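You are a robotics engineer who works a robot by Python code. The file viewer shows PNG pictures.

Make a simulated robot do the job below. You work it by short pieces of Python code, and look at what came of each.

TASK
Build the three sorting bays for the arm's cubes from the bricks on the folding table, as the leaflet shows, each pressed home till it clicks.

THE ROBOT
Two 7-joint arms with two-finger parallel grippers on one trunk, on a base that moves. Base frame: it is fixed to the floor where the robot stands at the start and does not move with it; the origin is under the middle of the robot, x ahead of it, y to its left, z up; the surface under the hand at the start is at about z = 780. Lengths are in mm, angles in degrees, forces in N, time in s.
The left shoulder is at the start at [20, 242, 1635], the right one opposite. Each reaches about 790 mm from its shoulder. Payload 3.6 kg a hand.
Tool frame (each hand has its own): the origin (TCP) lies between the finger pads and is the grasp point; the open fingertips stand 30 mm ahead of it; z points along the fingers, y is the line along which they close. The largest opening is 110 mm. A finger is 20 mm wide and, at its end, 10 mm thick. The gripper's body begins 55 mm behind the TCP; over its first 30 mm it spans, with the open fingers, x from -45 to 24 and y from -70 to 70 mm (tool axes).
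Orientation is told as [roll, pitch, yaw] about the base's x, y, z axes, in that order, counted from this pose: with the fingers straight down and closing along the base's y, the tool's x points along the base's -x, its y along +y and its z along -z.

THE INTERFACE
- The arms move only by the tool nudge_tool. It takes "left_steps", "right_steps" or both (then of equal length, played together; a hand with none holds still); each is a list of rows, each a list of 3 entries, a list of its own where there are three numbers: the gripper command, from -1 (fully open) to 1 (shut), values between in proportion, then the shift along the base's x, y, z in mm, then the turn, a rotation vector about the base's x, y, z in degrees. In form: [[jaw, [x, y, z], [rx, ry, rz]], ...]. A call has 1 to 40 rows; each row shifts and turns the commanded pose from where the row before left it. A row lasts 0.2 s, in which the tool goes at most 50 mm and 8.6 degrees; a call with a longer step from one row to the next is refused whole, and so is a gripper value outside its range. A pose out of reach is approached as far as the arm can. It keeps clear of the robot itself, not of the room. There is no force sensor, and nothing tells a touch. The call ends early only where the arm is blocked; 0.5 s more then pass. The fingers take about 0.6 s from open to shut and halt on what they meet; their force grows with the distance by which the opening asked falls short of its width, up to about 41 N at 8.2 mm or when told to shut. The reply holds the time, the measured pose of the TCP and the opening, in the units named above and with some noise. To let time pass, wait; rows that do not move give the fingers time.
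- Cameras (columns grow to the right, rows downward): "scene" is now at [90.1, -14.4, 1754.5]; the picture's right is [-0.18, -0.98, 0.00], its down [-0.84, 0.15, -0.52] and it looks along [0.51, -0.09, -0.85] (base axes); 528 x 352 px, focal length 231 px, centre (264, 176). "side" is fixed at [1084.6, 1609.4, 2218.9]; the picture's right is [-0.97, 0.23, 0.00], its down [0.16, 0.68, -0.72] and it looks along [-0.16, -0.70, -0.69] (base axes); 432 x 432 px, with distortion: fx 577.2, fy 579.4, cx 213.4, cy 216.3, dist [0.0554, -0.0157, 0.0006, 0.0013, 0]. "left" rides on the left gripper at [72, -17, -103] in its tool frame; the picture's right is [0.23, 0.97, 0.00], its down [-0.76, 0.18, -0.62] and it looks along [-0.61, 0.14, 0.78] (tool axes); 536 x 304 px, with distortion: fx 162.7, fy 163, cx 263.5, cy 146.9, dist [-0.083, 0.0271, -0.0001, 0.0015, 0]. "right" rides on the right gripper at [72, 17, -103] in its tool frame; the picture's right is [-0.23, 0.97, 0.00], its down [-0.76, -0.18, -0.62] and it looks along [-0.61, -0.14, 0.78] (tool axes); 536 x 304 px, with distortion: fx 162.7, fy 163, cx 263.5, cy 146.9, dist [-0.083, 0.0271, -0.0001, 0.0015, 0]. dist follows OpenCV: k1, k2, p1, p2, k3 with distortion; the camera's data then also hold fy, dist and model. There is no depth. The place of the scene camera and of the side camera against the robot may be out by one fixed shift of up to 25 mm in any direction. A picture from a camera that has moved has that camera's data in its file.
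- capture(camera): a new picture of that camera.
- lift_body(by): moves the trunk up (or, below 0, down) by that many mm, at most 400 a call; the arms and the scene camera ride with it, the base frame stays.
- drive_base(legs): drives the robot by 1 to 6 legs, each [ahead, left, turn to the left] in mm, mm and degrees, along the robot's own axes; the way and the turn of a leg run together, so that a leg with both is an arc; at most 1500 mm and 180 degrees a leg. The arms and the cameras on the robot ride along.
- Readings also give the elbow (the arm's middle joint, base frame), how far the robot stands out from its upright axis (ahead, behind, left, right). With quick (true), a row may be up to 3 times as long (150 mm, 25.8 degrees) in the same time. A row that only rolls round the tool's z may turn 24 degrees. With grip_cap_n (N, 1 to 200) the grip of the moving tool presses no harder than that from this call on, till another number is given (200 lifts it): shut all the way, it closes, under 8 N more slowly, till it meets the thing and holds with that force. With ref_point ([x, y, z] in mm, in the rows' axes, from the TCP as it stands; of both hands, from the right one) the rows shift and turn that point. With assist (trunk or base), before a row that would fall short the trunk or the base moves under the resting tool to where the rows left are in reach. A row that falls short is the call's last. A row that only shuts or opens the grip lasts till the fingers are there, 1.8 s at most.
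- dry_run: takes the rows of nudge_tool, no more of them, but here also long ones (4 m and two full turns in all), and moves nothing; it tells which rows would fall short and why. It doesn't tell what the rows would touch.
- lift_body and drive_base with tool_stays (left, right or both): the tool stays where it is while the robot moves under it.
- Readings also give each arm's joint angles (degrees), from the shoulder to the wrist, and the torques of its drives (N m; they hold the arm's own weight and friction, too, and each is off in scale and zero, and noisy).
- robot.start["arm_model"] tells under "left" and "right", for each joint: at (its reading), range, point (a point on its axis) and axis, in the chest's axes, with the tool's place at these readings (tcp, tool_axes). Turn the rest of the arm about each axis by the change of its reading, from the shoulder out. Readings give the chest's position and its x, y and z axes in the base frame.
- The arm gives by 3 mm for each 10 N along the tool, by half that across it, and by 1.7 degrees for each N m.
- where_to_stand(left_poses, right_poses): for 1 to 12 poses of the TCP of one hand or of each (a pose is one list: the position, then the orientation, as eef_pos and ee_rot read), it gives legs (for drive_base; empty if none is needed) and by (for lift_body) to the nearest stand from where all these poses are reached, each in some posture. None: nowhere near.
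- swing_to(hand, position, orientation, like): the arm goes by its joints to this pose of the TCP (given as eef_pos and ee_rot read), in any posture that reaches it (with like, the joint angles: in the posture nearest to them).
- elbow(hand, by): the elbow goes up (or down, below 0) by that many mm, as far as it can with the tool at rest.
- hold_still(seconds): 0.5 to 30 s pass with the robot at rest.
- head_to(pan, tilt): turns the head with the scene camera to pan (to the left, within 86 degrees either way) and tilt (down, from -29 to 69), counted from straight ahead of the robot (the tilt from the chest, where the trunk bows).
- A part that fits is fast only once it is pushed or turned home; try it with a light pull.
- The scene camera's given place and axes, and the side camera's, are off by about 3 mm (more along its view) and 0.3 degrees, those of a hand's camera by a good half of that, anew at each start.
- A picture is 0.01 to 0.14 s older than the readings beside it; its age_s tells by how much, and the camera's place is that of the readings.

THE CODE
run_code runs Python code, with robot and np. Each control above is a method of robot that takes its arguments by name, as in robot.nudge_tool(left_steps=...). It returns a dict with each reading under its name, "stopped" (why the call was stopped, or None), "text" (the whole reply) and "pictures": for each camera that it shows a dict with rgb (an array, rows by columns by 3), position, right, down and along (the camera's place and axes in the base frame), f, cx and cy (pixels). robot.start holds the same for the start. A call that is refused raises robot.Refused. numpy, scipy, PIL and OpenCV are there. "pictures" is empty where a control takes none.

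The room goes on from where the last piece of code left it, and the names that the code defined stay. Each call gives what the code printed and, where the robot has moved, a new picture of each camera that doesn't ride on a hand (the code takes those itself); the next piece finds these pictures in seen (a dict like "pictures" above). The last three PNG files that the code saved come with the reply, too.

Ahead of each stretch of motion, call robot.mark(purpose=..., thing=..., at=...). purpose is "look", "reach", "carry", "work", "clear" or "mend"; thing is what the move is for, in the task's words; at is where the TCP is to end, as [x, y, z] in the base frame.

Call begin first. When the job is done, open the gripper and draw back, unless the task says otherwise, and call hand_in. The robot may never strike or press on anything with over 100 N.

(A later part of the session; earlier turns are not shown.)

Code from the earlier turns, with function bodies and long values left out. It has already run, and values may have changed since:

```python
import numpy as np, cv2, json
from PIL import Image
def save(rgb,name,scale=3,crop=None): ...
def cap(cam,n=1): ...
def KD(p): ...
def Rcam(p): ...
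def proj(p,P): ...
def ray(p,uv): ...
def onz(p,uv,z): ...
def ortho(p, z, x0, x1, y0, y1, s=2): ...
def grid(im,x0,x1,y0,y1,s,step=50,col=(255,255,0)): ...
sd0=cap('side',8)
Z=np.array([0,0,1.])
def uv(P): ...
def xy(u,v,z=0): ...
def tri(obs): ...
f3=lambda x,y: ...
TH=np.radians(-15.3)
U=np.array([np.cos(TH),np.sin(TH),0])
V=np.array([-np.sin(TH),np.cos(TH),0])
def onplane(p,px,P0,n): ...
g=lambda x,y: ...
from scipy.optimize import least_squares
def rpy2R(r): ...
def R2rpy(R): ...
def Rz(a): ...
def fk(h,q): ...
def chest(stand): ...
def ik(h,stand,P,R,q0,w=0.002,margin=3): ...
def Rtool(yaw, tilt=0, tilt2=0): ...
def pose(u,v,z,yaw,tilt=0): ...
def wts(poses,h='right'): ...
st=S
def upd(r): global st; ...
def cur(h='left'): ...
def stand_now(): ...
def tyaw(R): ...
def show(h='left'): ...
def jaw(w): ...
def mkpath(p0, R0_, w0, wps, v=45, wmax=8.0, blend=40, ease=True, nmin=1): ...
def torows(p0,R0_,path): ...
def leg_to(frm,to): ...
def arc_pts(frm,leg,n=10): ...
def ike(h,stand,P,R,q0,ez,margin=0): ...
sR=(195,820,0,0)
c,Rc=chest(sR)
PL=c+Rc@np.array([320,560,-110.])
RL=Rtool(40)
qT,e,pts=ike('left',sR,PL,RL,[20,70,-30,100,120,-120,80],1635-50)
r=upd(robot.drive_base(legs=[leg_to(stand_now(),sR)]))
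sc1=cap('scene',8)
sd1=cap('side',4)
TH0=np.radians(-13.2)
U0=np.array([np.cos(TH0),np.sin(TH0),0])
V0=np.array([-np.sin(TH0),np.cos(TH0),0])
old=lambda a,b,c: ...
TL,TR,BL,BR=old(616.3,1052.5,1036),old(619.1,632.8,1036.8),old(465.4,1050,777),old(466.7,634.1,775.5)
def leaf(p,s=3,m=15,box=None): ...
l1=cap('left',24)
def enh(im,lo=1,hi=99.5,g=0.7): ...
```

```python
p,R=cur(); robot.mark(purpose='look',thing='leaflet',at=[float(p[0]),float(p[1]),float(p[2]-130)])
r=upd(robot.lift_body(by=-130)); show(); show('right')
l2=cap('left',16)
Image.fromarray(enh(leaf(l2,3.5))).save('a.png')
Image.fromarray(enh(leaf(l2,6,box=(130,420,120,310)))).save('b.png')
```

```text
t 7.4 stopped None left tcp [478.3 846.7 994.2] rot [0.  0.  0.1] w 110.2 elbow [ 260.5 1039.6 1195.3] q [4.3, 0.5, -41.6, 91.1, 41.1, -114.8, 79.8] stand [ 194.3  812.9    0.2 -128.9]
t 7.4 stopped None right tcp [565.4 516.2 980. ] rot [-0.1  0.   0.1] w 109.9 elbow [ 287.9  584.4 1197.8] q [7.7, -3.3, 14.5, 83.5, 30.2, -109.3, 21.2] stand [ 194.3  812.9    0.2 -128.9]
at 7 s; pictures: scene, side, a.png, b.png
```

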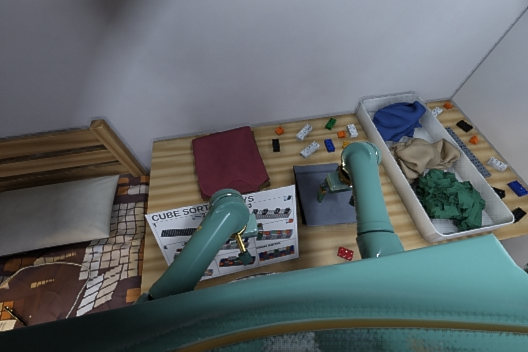

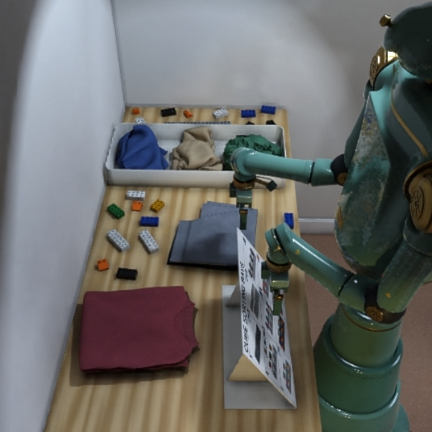

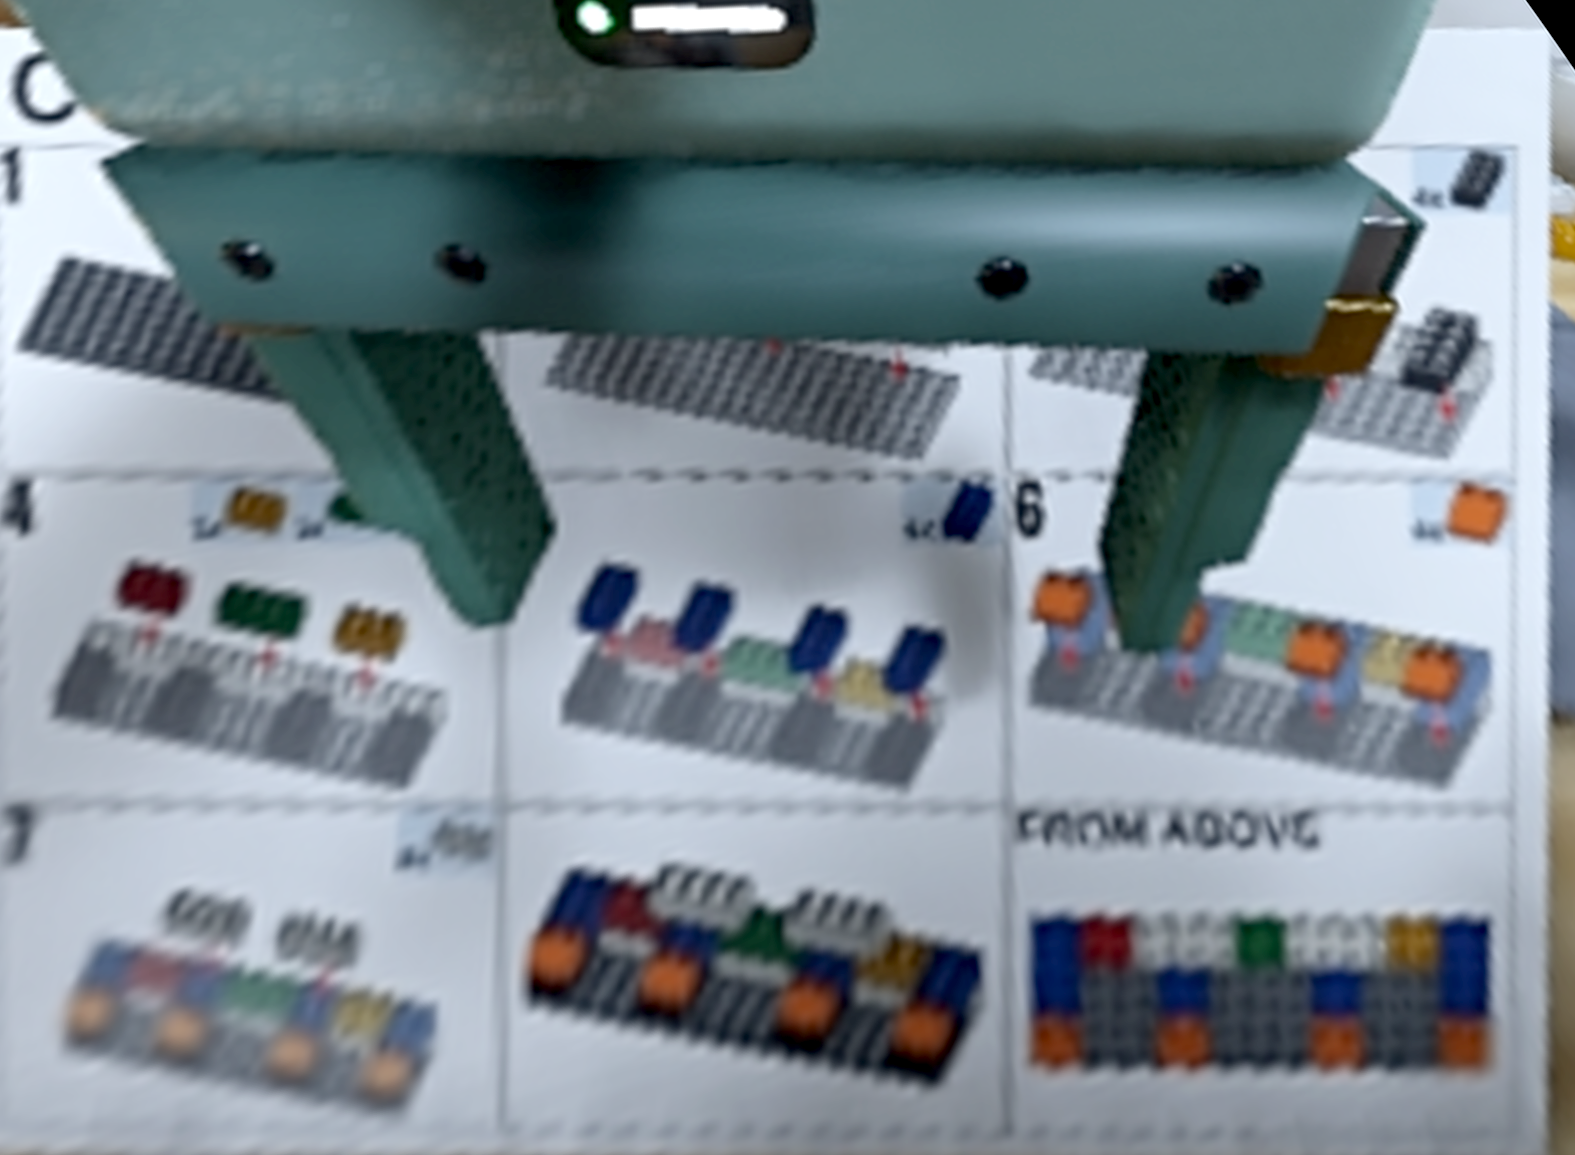

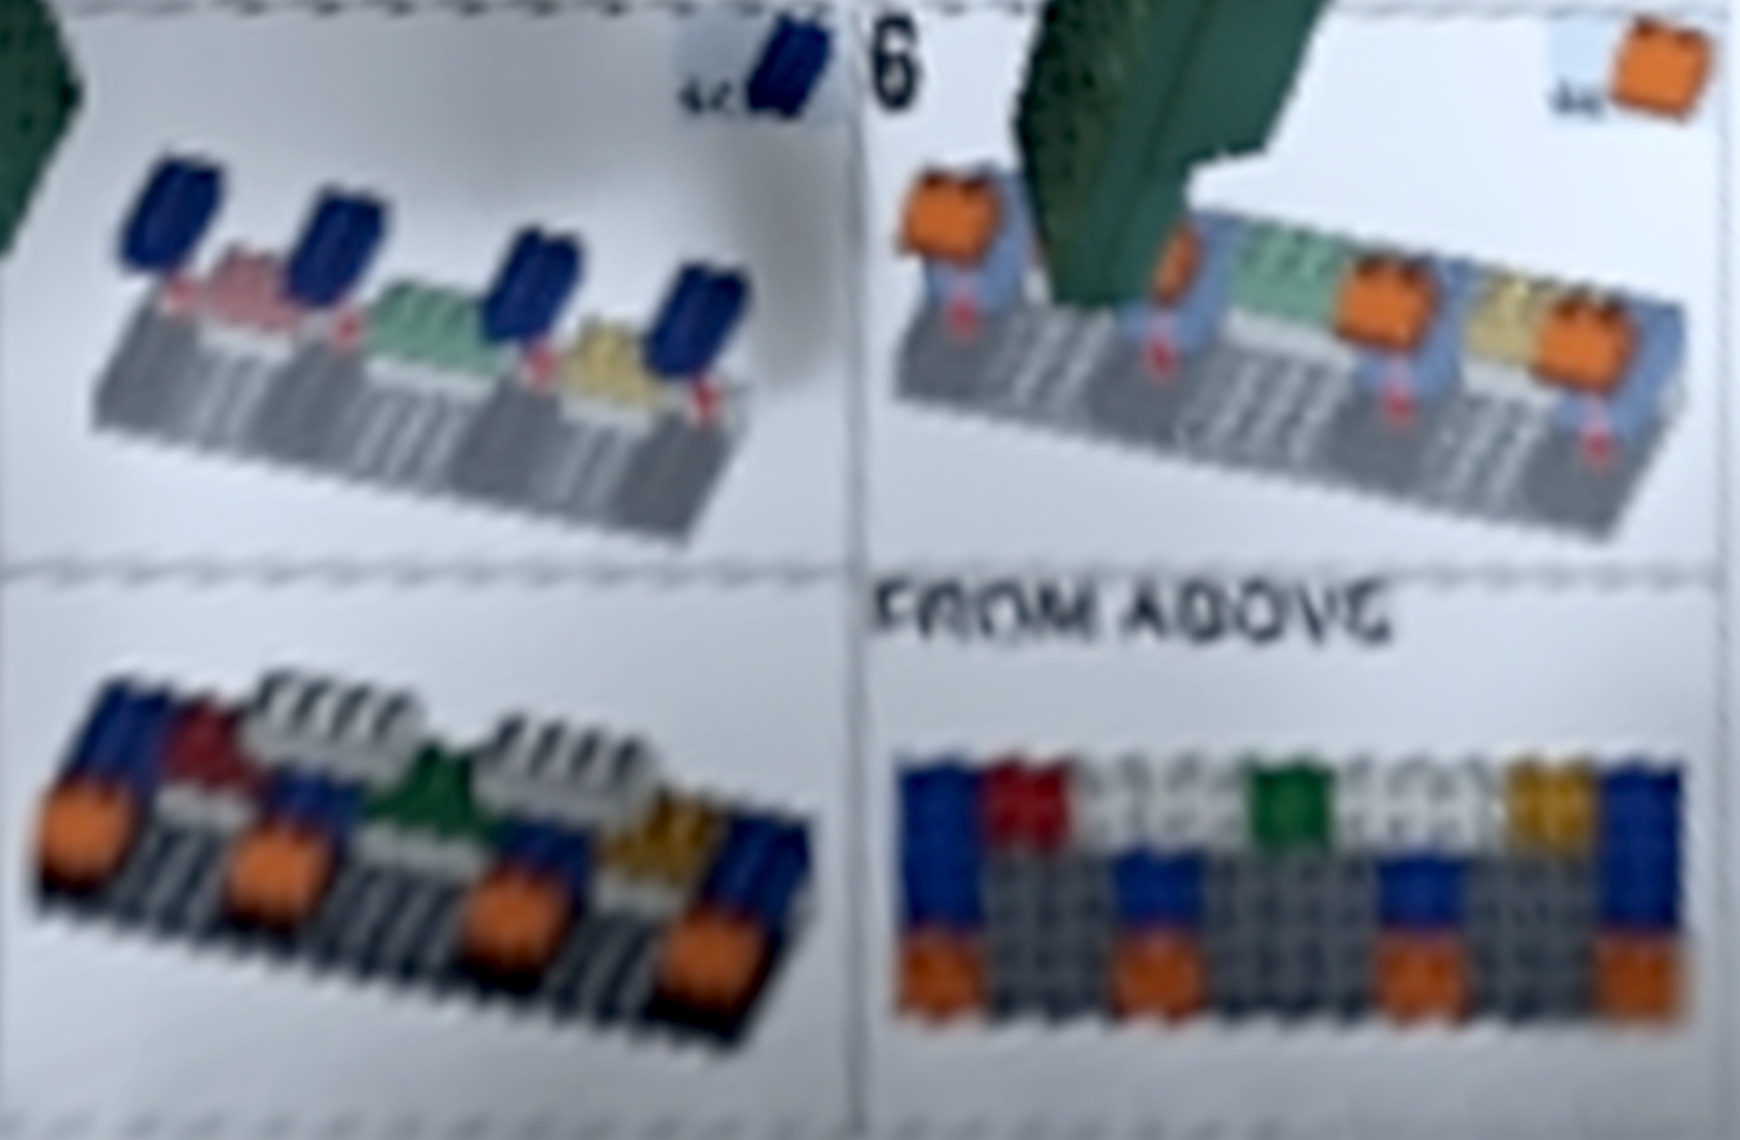

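```python
sd2=cap('side',6); sc2=cap('scene',6)
def draw(p,polys,scale,crop=None,name=None,cols=None,im=None):
    x0,y0,x1,y1=crop or (0,0,p['rgb'].shape[1],p['rgb'].shape[0])
    src=p['rgb'] if im is None else im
    im=cv2.resize(np.ascontiguousarray(src[y0:y1,x0:x1]),None,fx=scale,fy=scale,interpolation=cv2.INTER_CUBIC)
    for i,P in enumerate(polys):
        q=(proj(p,P)-[x0,y0]+.5)*scale-.5
        col=(cols[i] if cols else (255,255,0))
        if np.abs(q).max()<1e5: cv2.polylines(im,[np.round(q*16).astype(np.int32)],False,col,1,cv2.LINE_AA,4)
    if name: Image.fromarray(im).save(name)
    return im
def circ(c,r,z,n=40): 
    a=np.linspace(0,2*np.pi,n); return np.c_[c[0]+r*np.cos(a),c[1]+r*np.sin(a),np.full(n,z)]
c=st['chest position']
draw(sd2,[circ(c,88,1000-129),circ(c,120,770-86),circ(c,50,1030-129),circ(c,150,1330-129),circ(c,100,1240-129)],4,(260,60,432,432),'a.png',im=enh(sd2['rgb']))
c=[0,0]
draw(sd0,[circ(c,88,1000),circ(c,120,770),circ(c,50,1030),circ(c,150,1330),circ(c,100,1240),circ(c,155,520)],4,(280,0,432,330),'b.png',im=enh(sd0['rgb']))
Image.fromarray(grid(ortho(sc2,795,700,1250,-120,450,2.2),700,1250,-120,450,2.2,50)).save('c.png')
```

```text
at 7 s; pictures: a.png, b.png, c.png
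```

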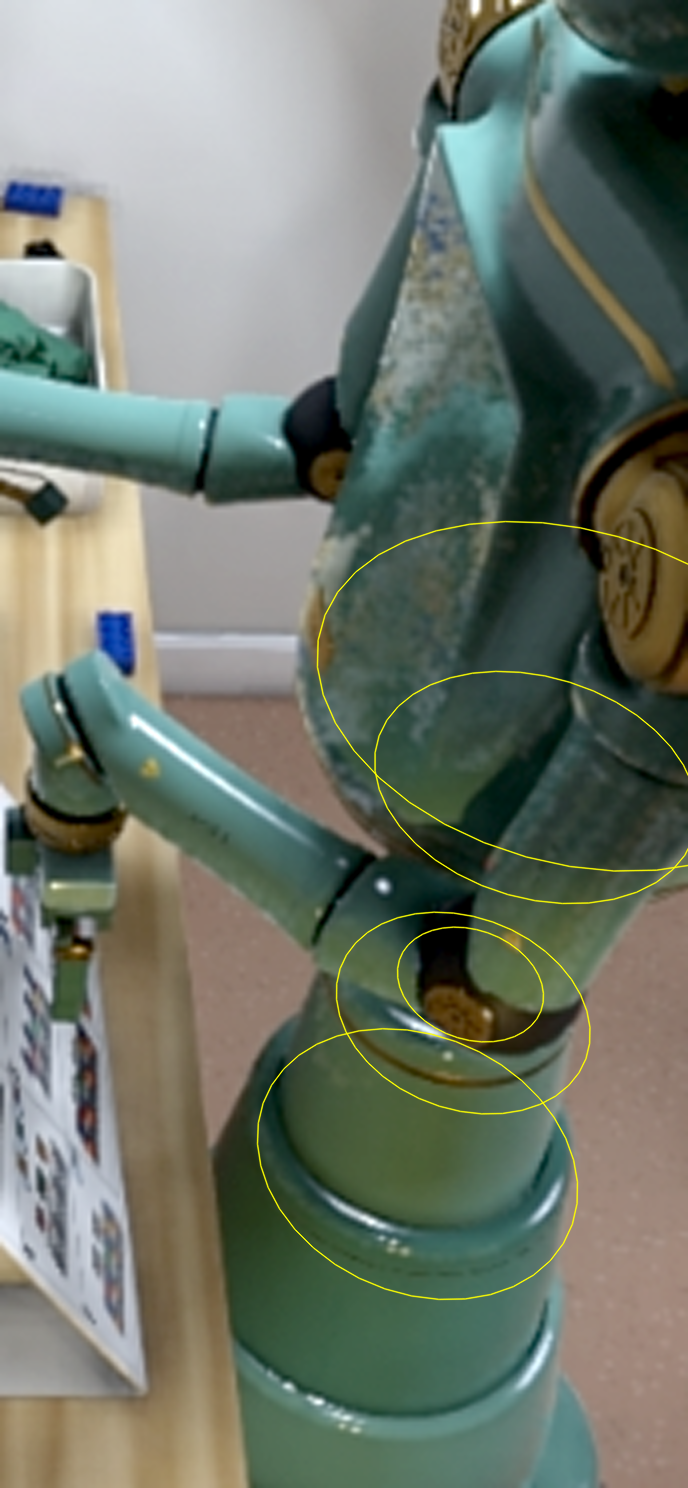

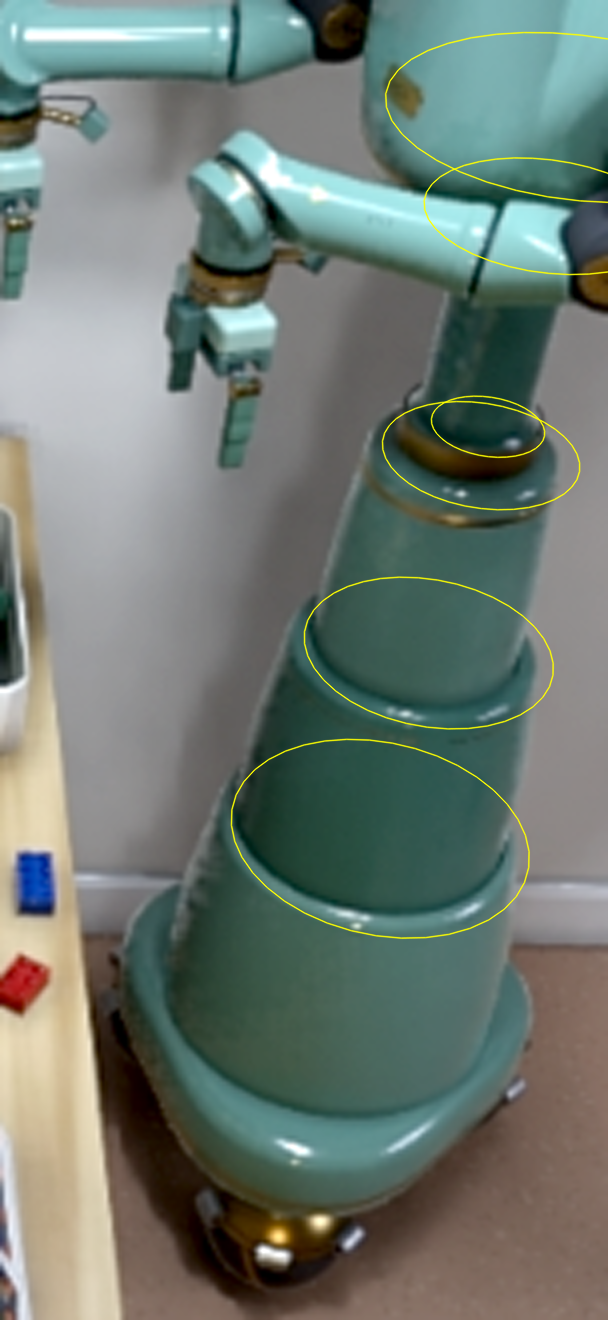

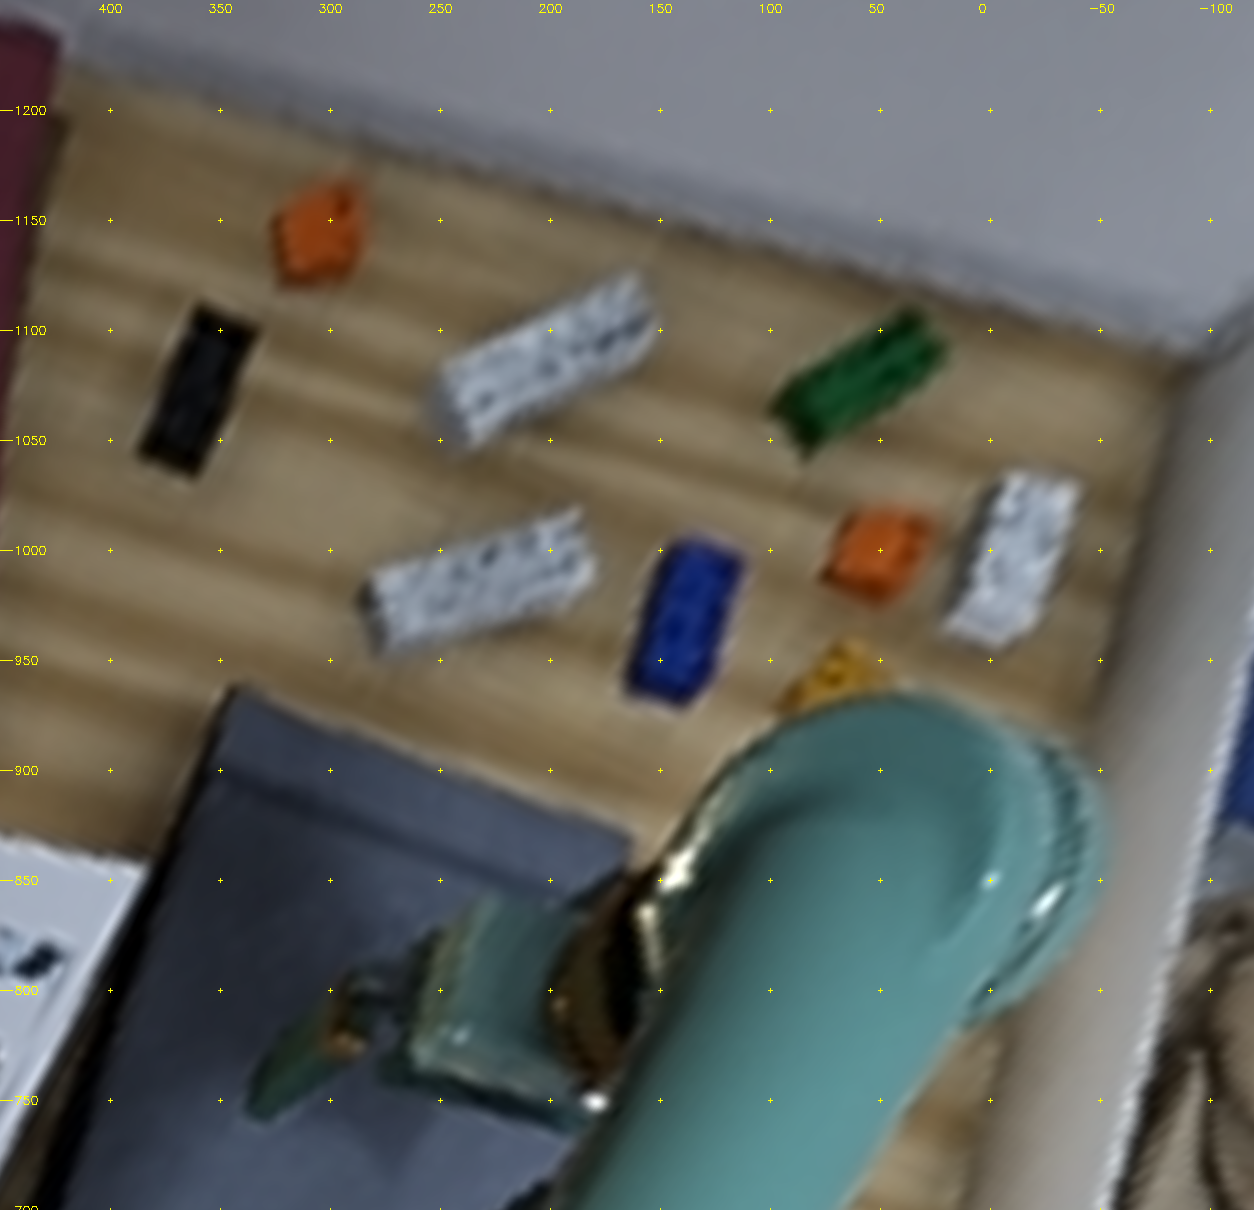

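```python
s0=stand_now(); s1=(165,610,-40); s2=(232,440,-80)
L1=leg_to(s0,s1); L2=leg_to(s1,s2)
A=np.r_[arc_pts(s0,L1,5),arc_pts(s1,L2,5)]
for a in A:
    print(a,(a[:2]+(Rz(a[2])@[284,34,0])[:2]).round(),(a[:2]+(Rz(a[2])@[370,-298,0])[:2]).round())
robot.mark(purpose='reach',thing='white 2x6 brick',at=[float(x) for x in xy(891,480,818)])
r=upd(robot.drive_base(legs=[L1,L2])); show(); show('right'); print(st['stands out'])
```

```text
[194.3 812.9   0.2] [478. 848.] [565. 516.]
[200.  771.5  -7.8] [486. 766.] [526. 426.]
[199.9 729.6 -15.9] [482. 685.] [474. 342.]
[193.9 688.3 -23.9] [467. 604.] [411. 266.]
[182.2 648.1 -32. ] [441. 527.] [338. 199.]
[165. 610. -40.] [404. 453.] [257. 144.]
[165. 610. -40.] [404. 453.] [257. 144.]
[187.7 580.4 -48. ] [403. 392.] [214. 106.]
[206. 548. -56.] [393. 332.] [166.  75.]
[219.7 513.3 -64. ] [375. 273.] [114.  50.]
[228.4 477.1 -72. ] [349. 218.] [59. 33.]
[232. 440. -80.] [315. 166.] [ 3. 24.]
t 11.8 stopped None left tcp [314.  167.9 995.2] rot [ -0.1   0.  -80.2] w 110.2 elbow [ 465.   412.2 1194.8] q [4.3, 0.5, -41.5, 91.1, 41.1, -114.9, 79.7] stand [ 233.1  440.4  -80.1 -130. ]
t 11.8 stopped None right tcp [  1.6  24.4 980.3] rot [  0.1   0.1 -80.1] w 109.9 elbow [  22.   310.2 1198.4] q [7.7, -3.3, 14.5, 83.5, 30.2, -109.3, 21.2] stand [ 233.1  440.4  -80.1 -130. ]
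[422.0, 324.0, 308.0, 368.0]
at 12 s; pictures: scene, side
```

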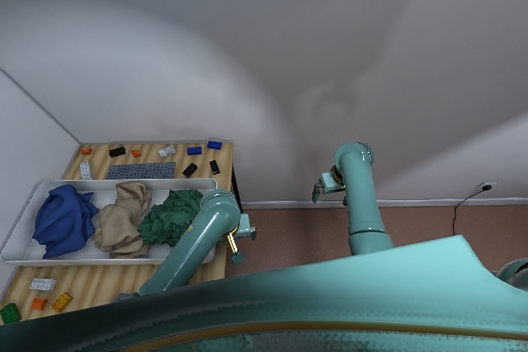

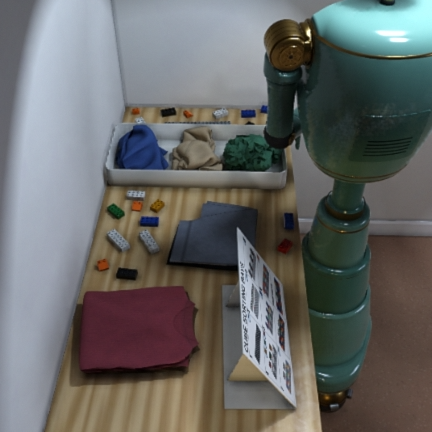

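```python
W={'left':110.,'right':110.}
CMD={}
def base(h='left'):
    return CMD.get(h) or cur(h)
def run(path,h='left',start=None,**kw):
    p,R=start or cur(h)
    rows=torows(p,R,path); r=None
    for i in range(0,len(rows),40):
        r=upd(robot.nudge_tool(**{h+'_steps':rows[i:i+40]},**kw))
        if r['stopped']: print('STOPPED',r['stopped']); break
    W[h]=path[-1][2]
    return r
def move(wps,h='left',dry=False,kw={},**k):
    p,R=cur(h); path=mkpath(p,R,W[h],wps,**k)
    if dry: return robot.dry_run(**{h+'_steps':torows(p,R,path)[:40]})['text']
    return run(path,h,**{},**kw)
p,R=cur(); pr,Rr=cur('right'); c,Rc=chest(stand_now())
wl=[(xy(600,230,1005),Rtool(-70),80),(xy(862,460,1000),Rtool(-58.6),56)]
wr=[(c+Rc@np.array([70,-335,-715.]),Rr,110)]
pl=mkpath(p,R,110,wl,blend=150); prr=mkpath(pr,Rr,110,wr,nmin=len(pl))
print(len(pl),len(prr))
rl=torows(p,R,pl); rr=torows(pr,Rr,prr)
d=robot.dry_run(left_steps=rl,right_steps=rr); print(d['text'])
```

```text
16 16
every row is in reach
at 12 s; pictures: scene, side
```

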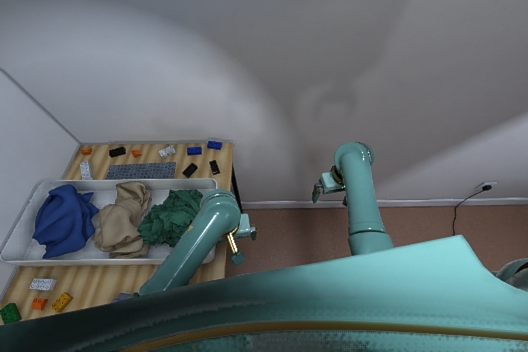

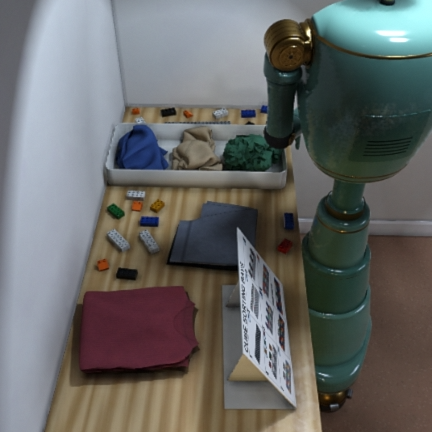

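```python
sc3=cap('scene',6); sd3=cap('side',4)
r=upd(robot.nudge_tool(left_steps=rl,right_steps=rr)); W['left']=56
show(); show('right'); print(st['stands out'])
l3=cap('left',6); save(l3['rgb'],'a.png',3)
```

```text
t 15.8 stopped None left tcp [862.2 460.3 999.6] rot [  0.2   0.1 -58.5] w 55.7 elbow [ 692.2  625.4 1354.3] q [-48.1, 49.4, 24.6, 79.3, 84.6, -67.2, 11.1] stand [ 233.1  440.6  -80.  -130.1]
t 15.8 stopped None right tcp [-84.6 315.4 789.5] rot [  0.1   0.1 -80. ] w 109.9 elbow [ -60.5  482.6 1215.4] q [-26.3, 6.3, 8.8, 65.9, 27.1, -48.0, -3.6] stand [ 233.1  440.6  -80.  -130.1]
[250.0, 324.0, 685.0, 404.0]
at 16 s; pictures: scene, side, a.png
```

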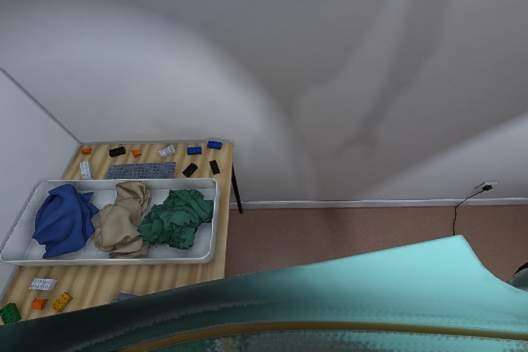

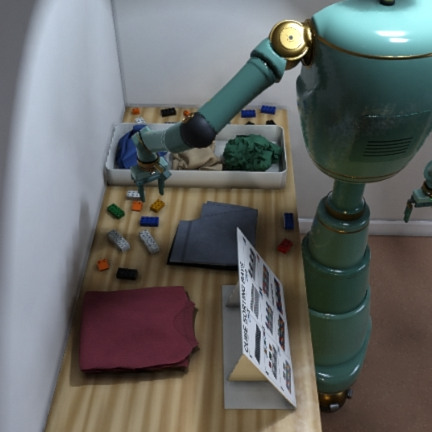

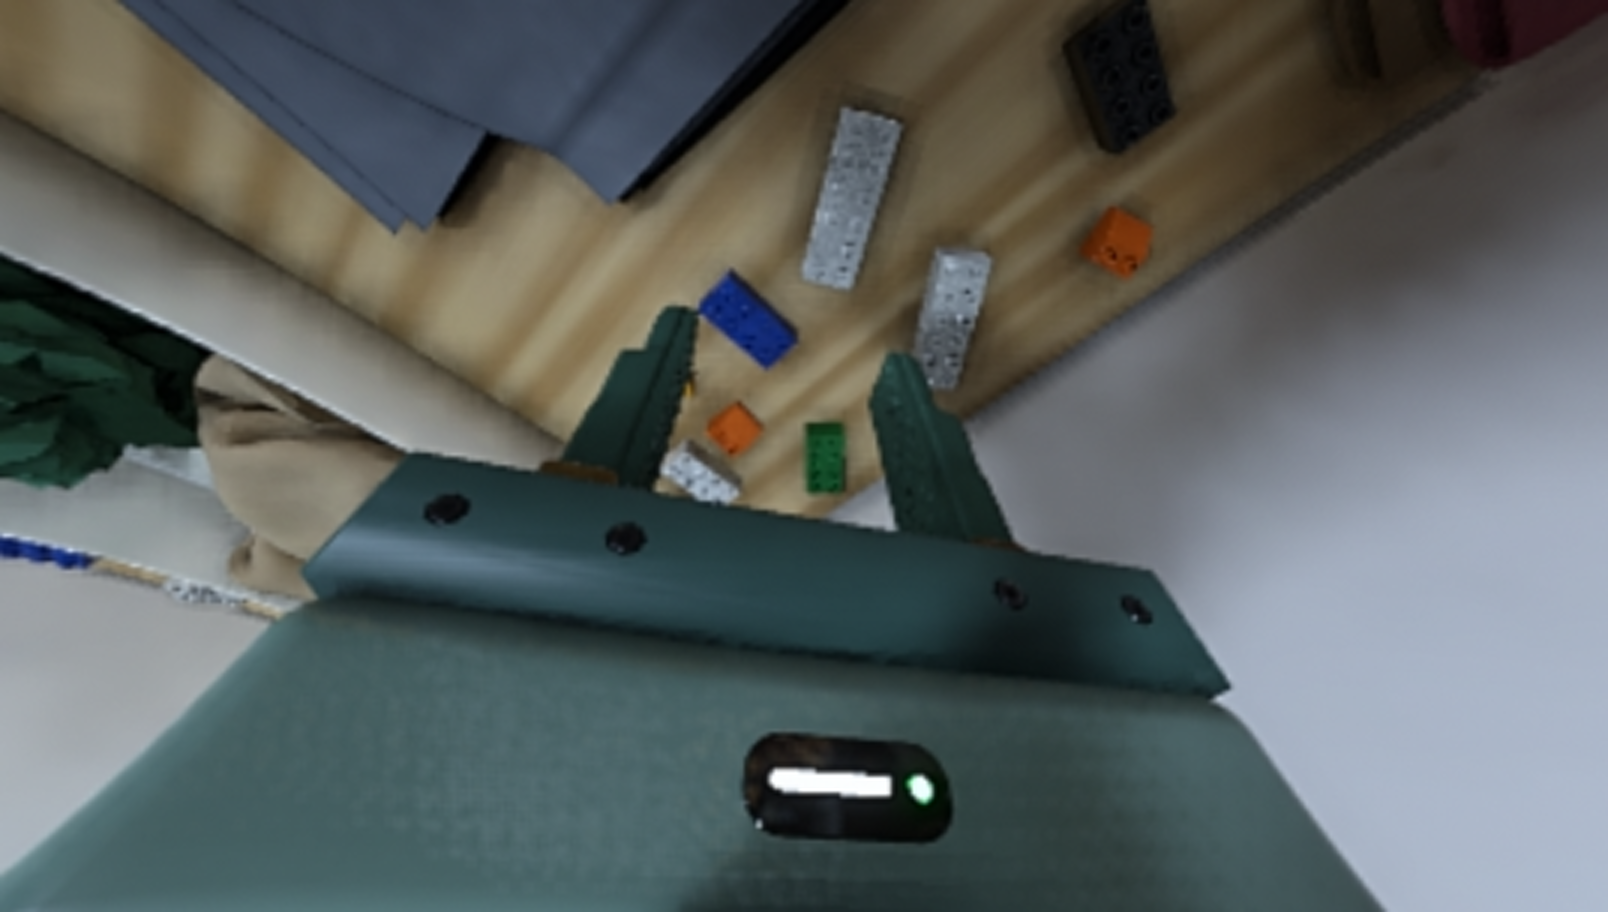

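```python
ps=[robot.capture(camera='left') for i in range(4)]
print(ps[0]['text'],ps[0]['taken'])
for q in ps:
    q=q['pictures']['left']; print(q['position'].tolist(),q['right'].tolist(),q['along'].tolist(),q['age_s'])
print([np.abs(q['pictures']['left']['rgb'].astype(float)-ps[0]['pictures']['left']['rgb']).mean() for q in ps])
def orthoT(p,z,u0,u1,v0,v1,s=2,step=50,g=True,im=None):
    us=np.arange(u1,u0,-1/s); vs=np.arange(v1,v0,-1/s)
    A,B=np.meshgrid(us,vs,indexing='ij')
    P=A.ravel()[:,None]*U+B.ravel()[:,None]*V+z*Z
    q=proj(p,P).astype(np.float32); c=(P-p['position'])@Rcam(p).T
    q[(c[:,2]<=1)|(np.hypot(c[:,0],c[:,1])>2.3*c[:,2])]=-100
    o=cv2.remap(np.ascontiguousarray(p['rgb'] if im is None else im),q[:,0].reshape(A.shape),q[:,1].reshape(A.shape),cv2.INTER_CUBIC)
    return grid(o,u0,u1,v0,v1,s,step) if g else o
Image.fromarray(orthoT(l3,799,820,1120,200,700,3)).save('a.png')
Image.fromarray(orthoT(sc3,795,380,1120,-400,-80,2)).save('b.png')
```

```text
taken 
[916.1, 280.8, 1102.2] [0.8715, 0.4905, 0.0017] [0.3058, -0.5406, -0.7838] 0.054
[916.1, 280.8, 1102.2] [0.8715, 0.4905, 0.0017] [0.3058, -0.5406, -0.7838] 0.054
[916.1, 280.8, 1102.2] [0.8715, 0.4905, 0.0017] [0.3058, -0.5406, -0.7838] 0.054
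[916.1, 280.8, 1102.2] [0.8715, 0.4905, 0.0017] [0.3058, -0.5406, -0.7838] 0.054
[np.float64(0.0), np.float64(9.424636684996072), np.float64(5.402547296412673), np.float64(2.3998551649646505)]
at 16 s; pictures: a.png, b.png
```

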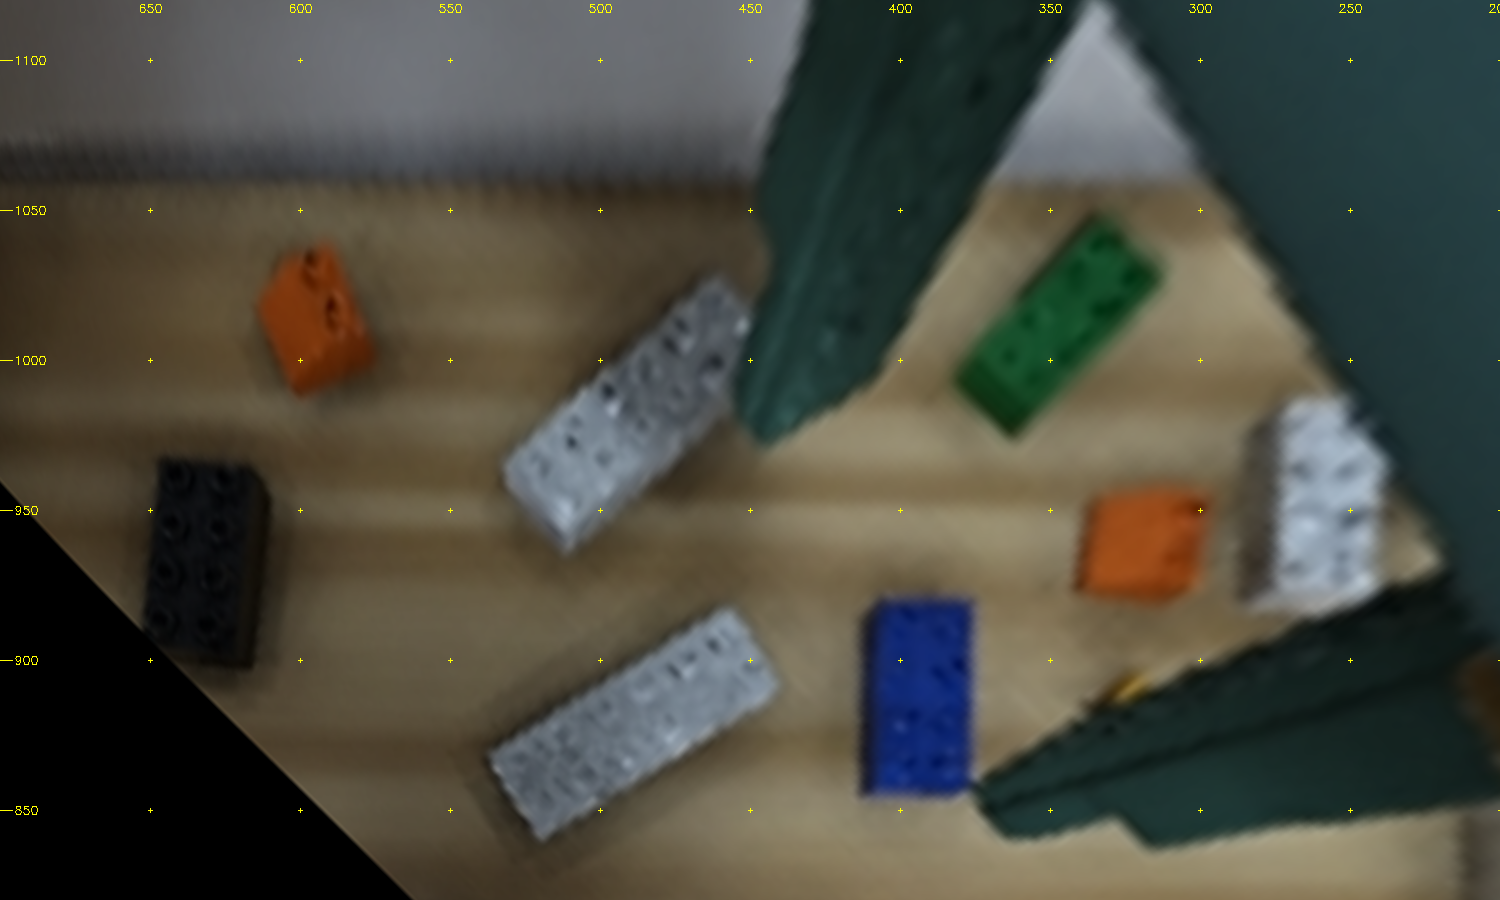

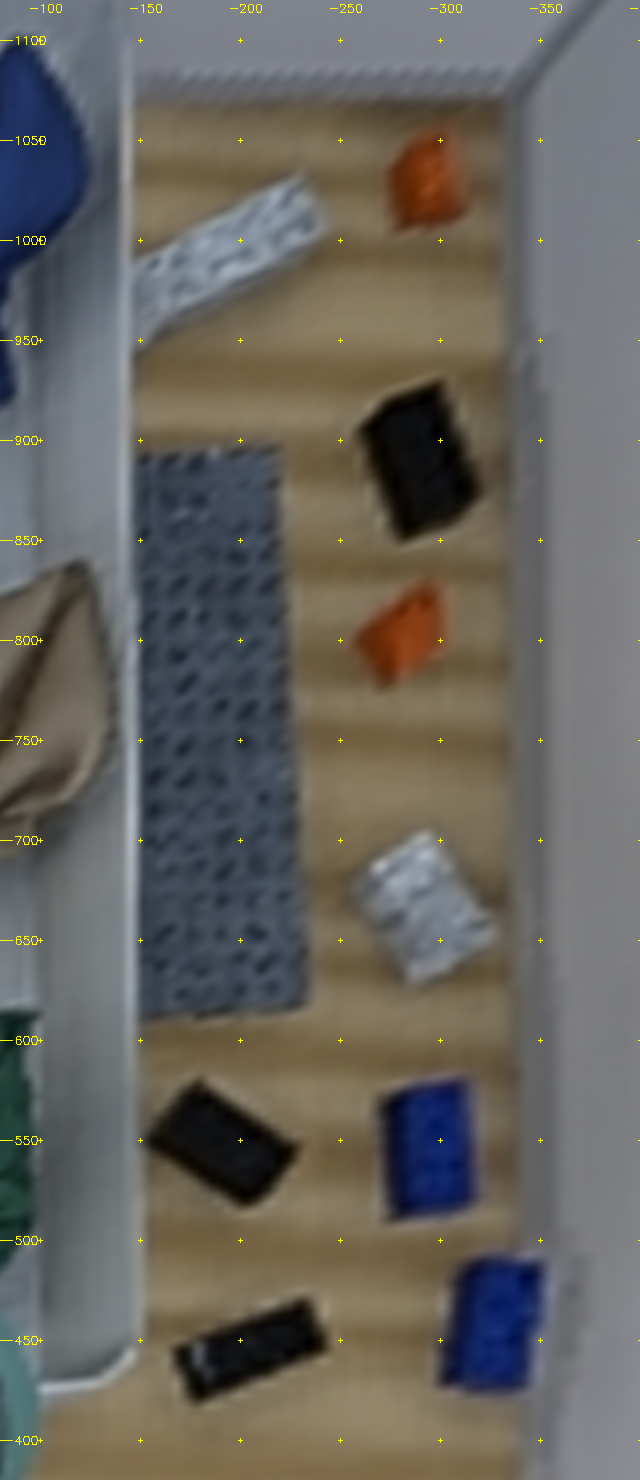

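```python
from scipy.ndimage import map_coordinates, gaussian_filter, gaussian_filter1d
PIT=16.; BH=19.2; SH=4.0; SR=4.8; ZT=780.
def shape(n,m=2,h=BH,slope=False,gap=0.1):
    a=n*PIT/2-gap; b=m*PIT/2-gap
    prof=[(-a,0),(a,0),(a,h),(-a,h)] if not slope else [(-a,0),(a,0),(a,h),(0,h),(-a,3.5)]   # slope: studs on +x side
    k=len(prof)
    Vx=np.array([[x,-b,z] for x,z in prof]+[[x,b,z] for x,z in prof],float)
    F=[list(range(k)),list(range(k,2*k))]+[[i,(i+1)%k,(i+1)%k+k,i+k] for i in range(k)]
    cen=Vx.mean(0); N=[]
    for f in F:
        nn=np.cross(Vx[f[1]]-Vx[f[0]],Vx[f[2]]-Vx[f[1]]); nn/=np.linalg.norm(nn)
        if nn@(Vx[f[0]]-cen)<0: nn=-nn
        N.append(nn)
    E={}
    for i,f in enumerate(F):
        for j in range(len(f)): E.setdefault(tuple(sorted((f[j],f[(j+1)%len(f)]))),[]).append(i)
    studs=np.array([[(i-(n-1)/2)*PIT,(j-(m-1)/2)*PIT,h] for i in range(n) for j in range(m) if not(slope and i==0)])
    N=np.array(N); return dict(V=Vx,F=F,N=N,d=np.array([N[i]@Vx[f[0]] for i,f in enumerate(F)]),E=E,studs=studs,n=n,m=m,h=h)
def TT(R,p): T=np.eye(4); T[:3,:3]=R; T[:3,3]=p; return T
def Tb(u,v,yaw,z=None): return TT(Rz(yaw+np.degrees(TH)),xy(u,v,ZT if z is None else z))
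def ap(T,P): return np.asarray(P)@T[:3,:3].T+T[:3,3]
inv=np.linalg.inv
def hit_convex(N,d,o,P,grow=0):
    D=P-o; den=D@N.T; num=(d+grow)-N@o
    with np.errstate(all='ignore'): t=num/den
    tin=np.where(den<0,t,-np.inf).max(1); tout=np.where(den>0,t,np.inf).min(1)
    return (tin<tout)&(tin<1)&(tout>0)
def boxNd(lo,hi): return np.r_[np.eye(3),-np.eye(3)],np.r_[hi,-np.array(lo)]
def hit_studs(sh,o,P,grow=0.6,behind=False):
    out=np.zeros(len(P),bool); D=P-o
    for z in (sh['h'],sh['h']+SH/2,sh['h']+SH):
        t=(z-o[2])/D[:,2]; Q=o+D*t[:,None]
        dd=np.linalg.norm(Q[:,None,:2]-sh['studs'][None,:,:2],axis=2).min(1)
        out|=(dd<SR+grow)&(t<1.001)
    return out
def hand_occ(p,P,grow=2.0):
    if 'Ttool' not in p: return np.zeros(len(P),bool)
    Ti=inv(p['Ttool']); o=ap(Ti,p['position']); Q=ap(Ti,P); w=p['w']/2
    occ=hit_convex(*boxNd([-45,-72,-90],[24,72,-55]),o,Q,grow)
    for s in(1,-1):
        for (th,z1) in ((11,30),(17,5),(22,-20)):
            y=sorted([s*(w+0),s*(w+th)]); occ|=hit_convex(*boxNd([-10,y[0],-60],[10,y[1],z1]),o,Q,grow)
    return occ
def edge_pts(sh,T,p,others=(),step=2.0,inner=False,skipbottom=False):
    o=ap(inv(T),p['position']); vis=sh['N']@o-sh['d']>0; Ps=[];Ts=[];K=[]
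    for (i,j),fs in sh['E'].items():
        nv=vis[fs].sum()
        if nv==0 or (nv==2 and not inner): continue
        A,B=sh['V'][i],sh['V'][j]; L=np.linalg.norm(B-A)
        if L<6 or (skipbottom and A[2]<.1 and B[2]<.1): continue
        s=np.arange(2.5,L-2.4,step)/L
        Ps.append(A+s[:,None]*(B-A)); Ts.append(np.tile((B-A)/L,(len(s),1))); K+=[nv]*len(s)
    P=np.vstack(Ps);Tn=np.vstack(Ts);K=np.array(K)
    ok=~hit_studs(sh,o,P); Pw=ap(T,P); ok&=~hand_occ(p,Pw)
    for s2,T2 in others:
        Ti=inv(T2); o2=ap(Ti,p['position']); Q=ap(Ti,Pw); Q=o2+(Q-o2)*0.99
        ok&=~hit_convex(s2['N'],s2['d'],o2,Q,0.3)&~hit_studs(s2,o2,Q)
    q=proj(p,Pw); H,Wd=p['rgb'].shape[:2]
    ok&=(q[:,0]>3)&(q[:,0]<Wd-4)&(q[:,1]>3)&(q[:,1]<H-4)&((Pw-p['position'])@p['along']>20)
    return P[ok],Tn[ok],K[ok]
def prep(p):
    if 'f32' not in p: p['f32']=np.sqrt(p['rgb'].astype(float)+4)*12
    return p['f32']
def measure(p,Pw,Tw,cen,rng):
    im=prep(p); q=proj(p,Pw); t=proj(p,Pw+Tw*.5)-q; t/=np.linalg.norm(t,axis=1,keepdims=True); n=np.c_[-t[:,1],t[:,0]]
    n*=np.sign(((q-proj(p,cen))*n).sum(1))[:,None]
    s=np.arange(-rng-1.5,rng+1.51,.25); prof=0
    for a in(-1,0,1):
        X=q[:,None,:]+s[None,:,None]*n[:,None,:]+a*.8*t[:,None,:]
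        prof=prof+np.stack([map_coordinates(im[...,c],[X[...,1],X[...,0]],order=1,mode='nearest') for c in range(3)],-1)/3
    g=gaussian_filter1d(prof,2.0,axis=1,order=1)*4
    gl=g.mean(2,keepdims=True); G=np.sqrt(((g-gl)**2).sum(2)*3+gl[...,0]**2*1.0)
    Gw=G*np.exp(-.5*(s/(rng*1.0))**2); Gw[:,:4]=0; Gw[:,-4:]=0; k=Gw.argmax(1); i=np.arange(len(k))
    for _ in range(3):
        k=np.clip(k+(G[i,np.minimum(k+1,len(s)-1)]>G[i,k])-(G[i,k-1]>G[i,k])*1,1,len(s)-2)
    a,b,c=G[i,k-1],G[i,k],G[i,k+1]; off=np.clip(.5*(a-c)/np.minimum(a-2*b+c,-1e-6),-1,1)
    return q+(s[k]+off*.25)[:,None]*n,n,b
def fit(sh,mk,x0,pics,others=(),rngs=(5,3,2,1.5,1.5),inner=False,prior=None,skipbottom=False,gmin=4,ret=False):
    # mk(x,p)-> pose of the brick in the base frame for the picture p
    x=np.r_[np.array(x0,float),0.]; x00=x.copy()
    for rng in rngs:
        obs=[]
        for p in pics:
            T=mk(x[:-1],p); P,Tn,K=edge_pts(sh,T,p,others,inner=inner,skipbottom=skipbottom)
            if len(P)==0: continue
            m,n,g=measure(p,ap(T,P),Tn@T[:3,:3].T,ap(T,[0,0,sh['h']/2]),rng)
            w=np.clip(g/15,0,1)*(g>gmin); obs.append((p,P,m,n,w,K==1))
        def f(x):
            r=[(((proj(p,ap(mk(x[:-1],p),P))-m)*n).sum(1)+x[-1]*k)*w for p,P,m,n,w,k in obs]
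            r.append([x[-1]*2]); r.append((x-x00)[:-1]*(0.01 if prior is None else np.array(prior)))
            return np.concatenate(r)
        s=least_squares(f,x,loss='soft_l1' if rng>2 else 'cauchy',f_scale=.4); x=s.x
    res=s.fun[:-len(x)]; J=s.jac; sd=np.sqrt(np.diag(inv(J.T@J+1e-9*np.eye(len(x)))))*0.5
    info=dict(n=len(res),mad=round(float(np.median(np.abs(res))),2),bias=round(x[-1],2),sd=np.round(sd[:-1],2).tolist())
    return x[:-1],info
def wire(sh,T,p,studs=True):
    o=ap(inv(T),p['position']); vis=sh['N']@o-sh['d']>0; L=[]
    for (i,j),fs in sh['E'].items():
        if vis[fs].any(): L.append(ap(T,np.linspace(sh['V'][i],sh['V'][j],8)))
    if studs:
        for s in sh['studs']: L.append(ap(T,circ(s,SR,s[2]+SH,14)))
    return L
def view(p,items,name,scale=8,pad=14,studs=True,extra=[],crop=None,e=True):
    L=[l for sh,T in items for l in wire(sh,T,p,studs)]+list(extra)
    if crop is None:
        q=np.vstack([proj(p,l) for l in L]); H,Wd=p['rgb'].shape[:2]
        crop=(max(0,int(q[:,0].min()-pad)),max(0,int(q[:,1].min()-pad)),min(Wd,int(q[:,0].max()+pad)),min(H,int(q[:,1].max()+pad)))
    scale=min(scale,1500/(crop[2]-crop[0]),1100/(crop[3]-crop[1]))
    return draw(p,L,scale,crop,name,cols=[(255,0,255)]*len(L),im=enh(p['rgb'],0.5,99.8,0.75) if e else None)
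_cap0=cap
PICS=[]
def cap(cam='left',n=6):
    p=_cap0(cam,n)
    if cam in('left','right'):
        P,R=cur(cam); p['Ttool']=TT(R,P); p['w']=st[cam+'_grip_width']; p['t']=st['t']; p['cam']=cam; PICS.append(p)
    return p
l3=cap()
print(ap(inv(l3['Ttool']),l3['position']).round(2).tolist(),(Rcam(l3)@l3['Ttool'][:3,:3]).round(4).tolist())
S2,S3,S4,S6,SL=shape(2),shape(3),shape(4),shape(6),shape(2,slope=True)
B={'w6B':[S6,(878,489,-58.6)],'w6A':[S6,(985,485,-47)],'green':[S4,(1013,345,-45)],'blueA':[S4,(888,392,0)],'w4A':[S4,(952,255,0)],'blackA':[S4,(934,633,-4)],'orA':[SL,(1015,597,-68)],'orB':[SL,(940,316,-92)]}
onT=lambda x,p:Tb(x[0],x[1],x[2])
for k,(sh,x0) in B.items():
    x,i=fit(sh,onT,x0,[l3]); xz,iz=fit(sh,lambda x,p:Tb(*x),np.r_[x,780],[l3],rngs=(2,1.5)); B[k][1]=x; print(k,x,i,xz,iz['bias'])
_=view(l3,[(sh,Tb(*x)) for sh,x in B.values()],'a.png')
```

```text
[72.25, -17.23, -102.53] [[0.2279, 0.9737, 0.0021], [-0.7623, 0.1798, -0.6218], [-0.6058, 0.1401, 0.7832]]
w6B [880.1 488.7 -58.3] {'n': 136, 'mad': 0.14, 'bias': np.float64(0.03), 'sd': [0.14, 0.16, 0.23]} [880.7 488.6 -58.3 777.3] 0.15
w6A [986.1 486.  -48.6] {'n': 105, 'mad': 0.16, 'bias': np.float64(0.06), 'sd': [0.27, 0.28, 0.38]} [986.8 486.  -48.6 778.6] 0.1
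green [1016.4  343.5  -43.1] {'n': 90, 'mad': 0.14, 'bias': np.float64(-0.54), 'sd': [0.41, 0.32, 0.57]} [1022.2  338.8  -43.2  770.8] -0.34
blueA [889.  391.5  -1.5] {'n': 92, 'mad': 0.13, 'bias': np.float64(-0.77), 'sd': [0.24, 0.18, 0.61]} [890.3 389.5  -1.4 774.9] -0.58
w4A [951.3 243.7  -4.1] {'n': 18, 'mad': 0.09, 'bias': np.float64(-0.0), 'sd': [49.93, 3.69, 2.36]} [951.3 243.7  -4.1 780. ] 0.0
blackA [934.5 634.3  -6.1] {'n': 88, 'mad': 0.14, 'bias': np.float64(-0.29), 'sd': [0.25, 0.11, 0.36]} [938.1 637.7  -6.2 771.3] 0.16
orA [1019.2  598.9  -66.5] {'n': 63, 'mad': 0.1, 'bias': np.float64(-0.19), 'sd': [0.28, 0.17, 0.92]} [1023.3  600.6  -66.4  773.8] -0.01
orB [942.8 314.4 -99.7] {'n': 65, 'mad': 0.11, 'bias': np.float64(-0.4), 'sd': [0.33, 0.29, 1.71]} [949.  305.1 -99.8 765.5] -0.05
at 16 s; pictures: a.png
```

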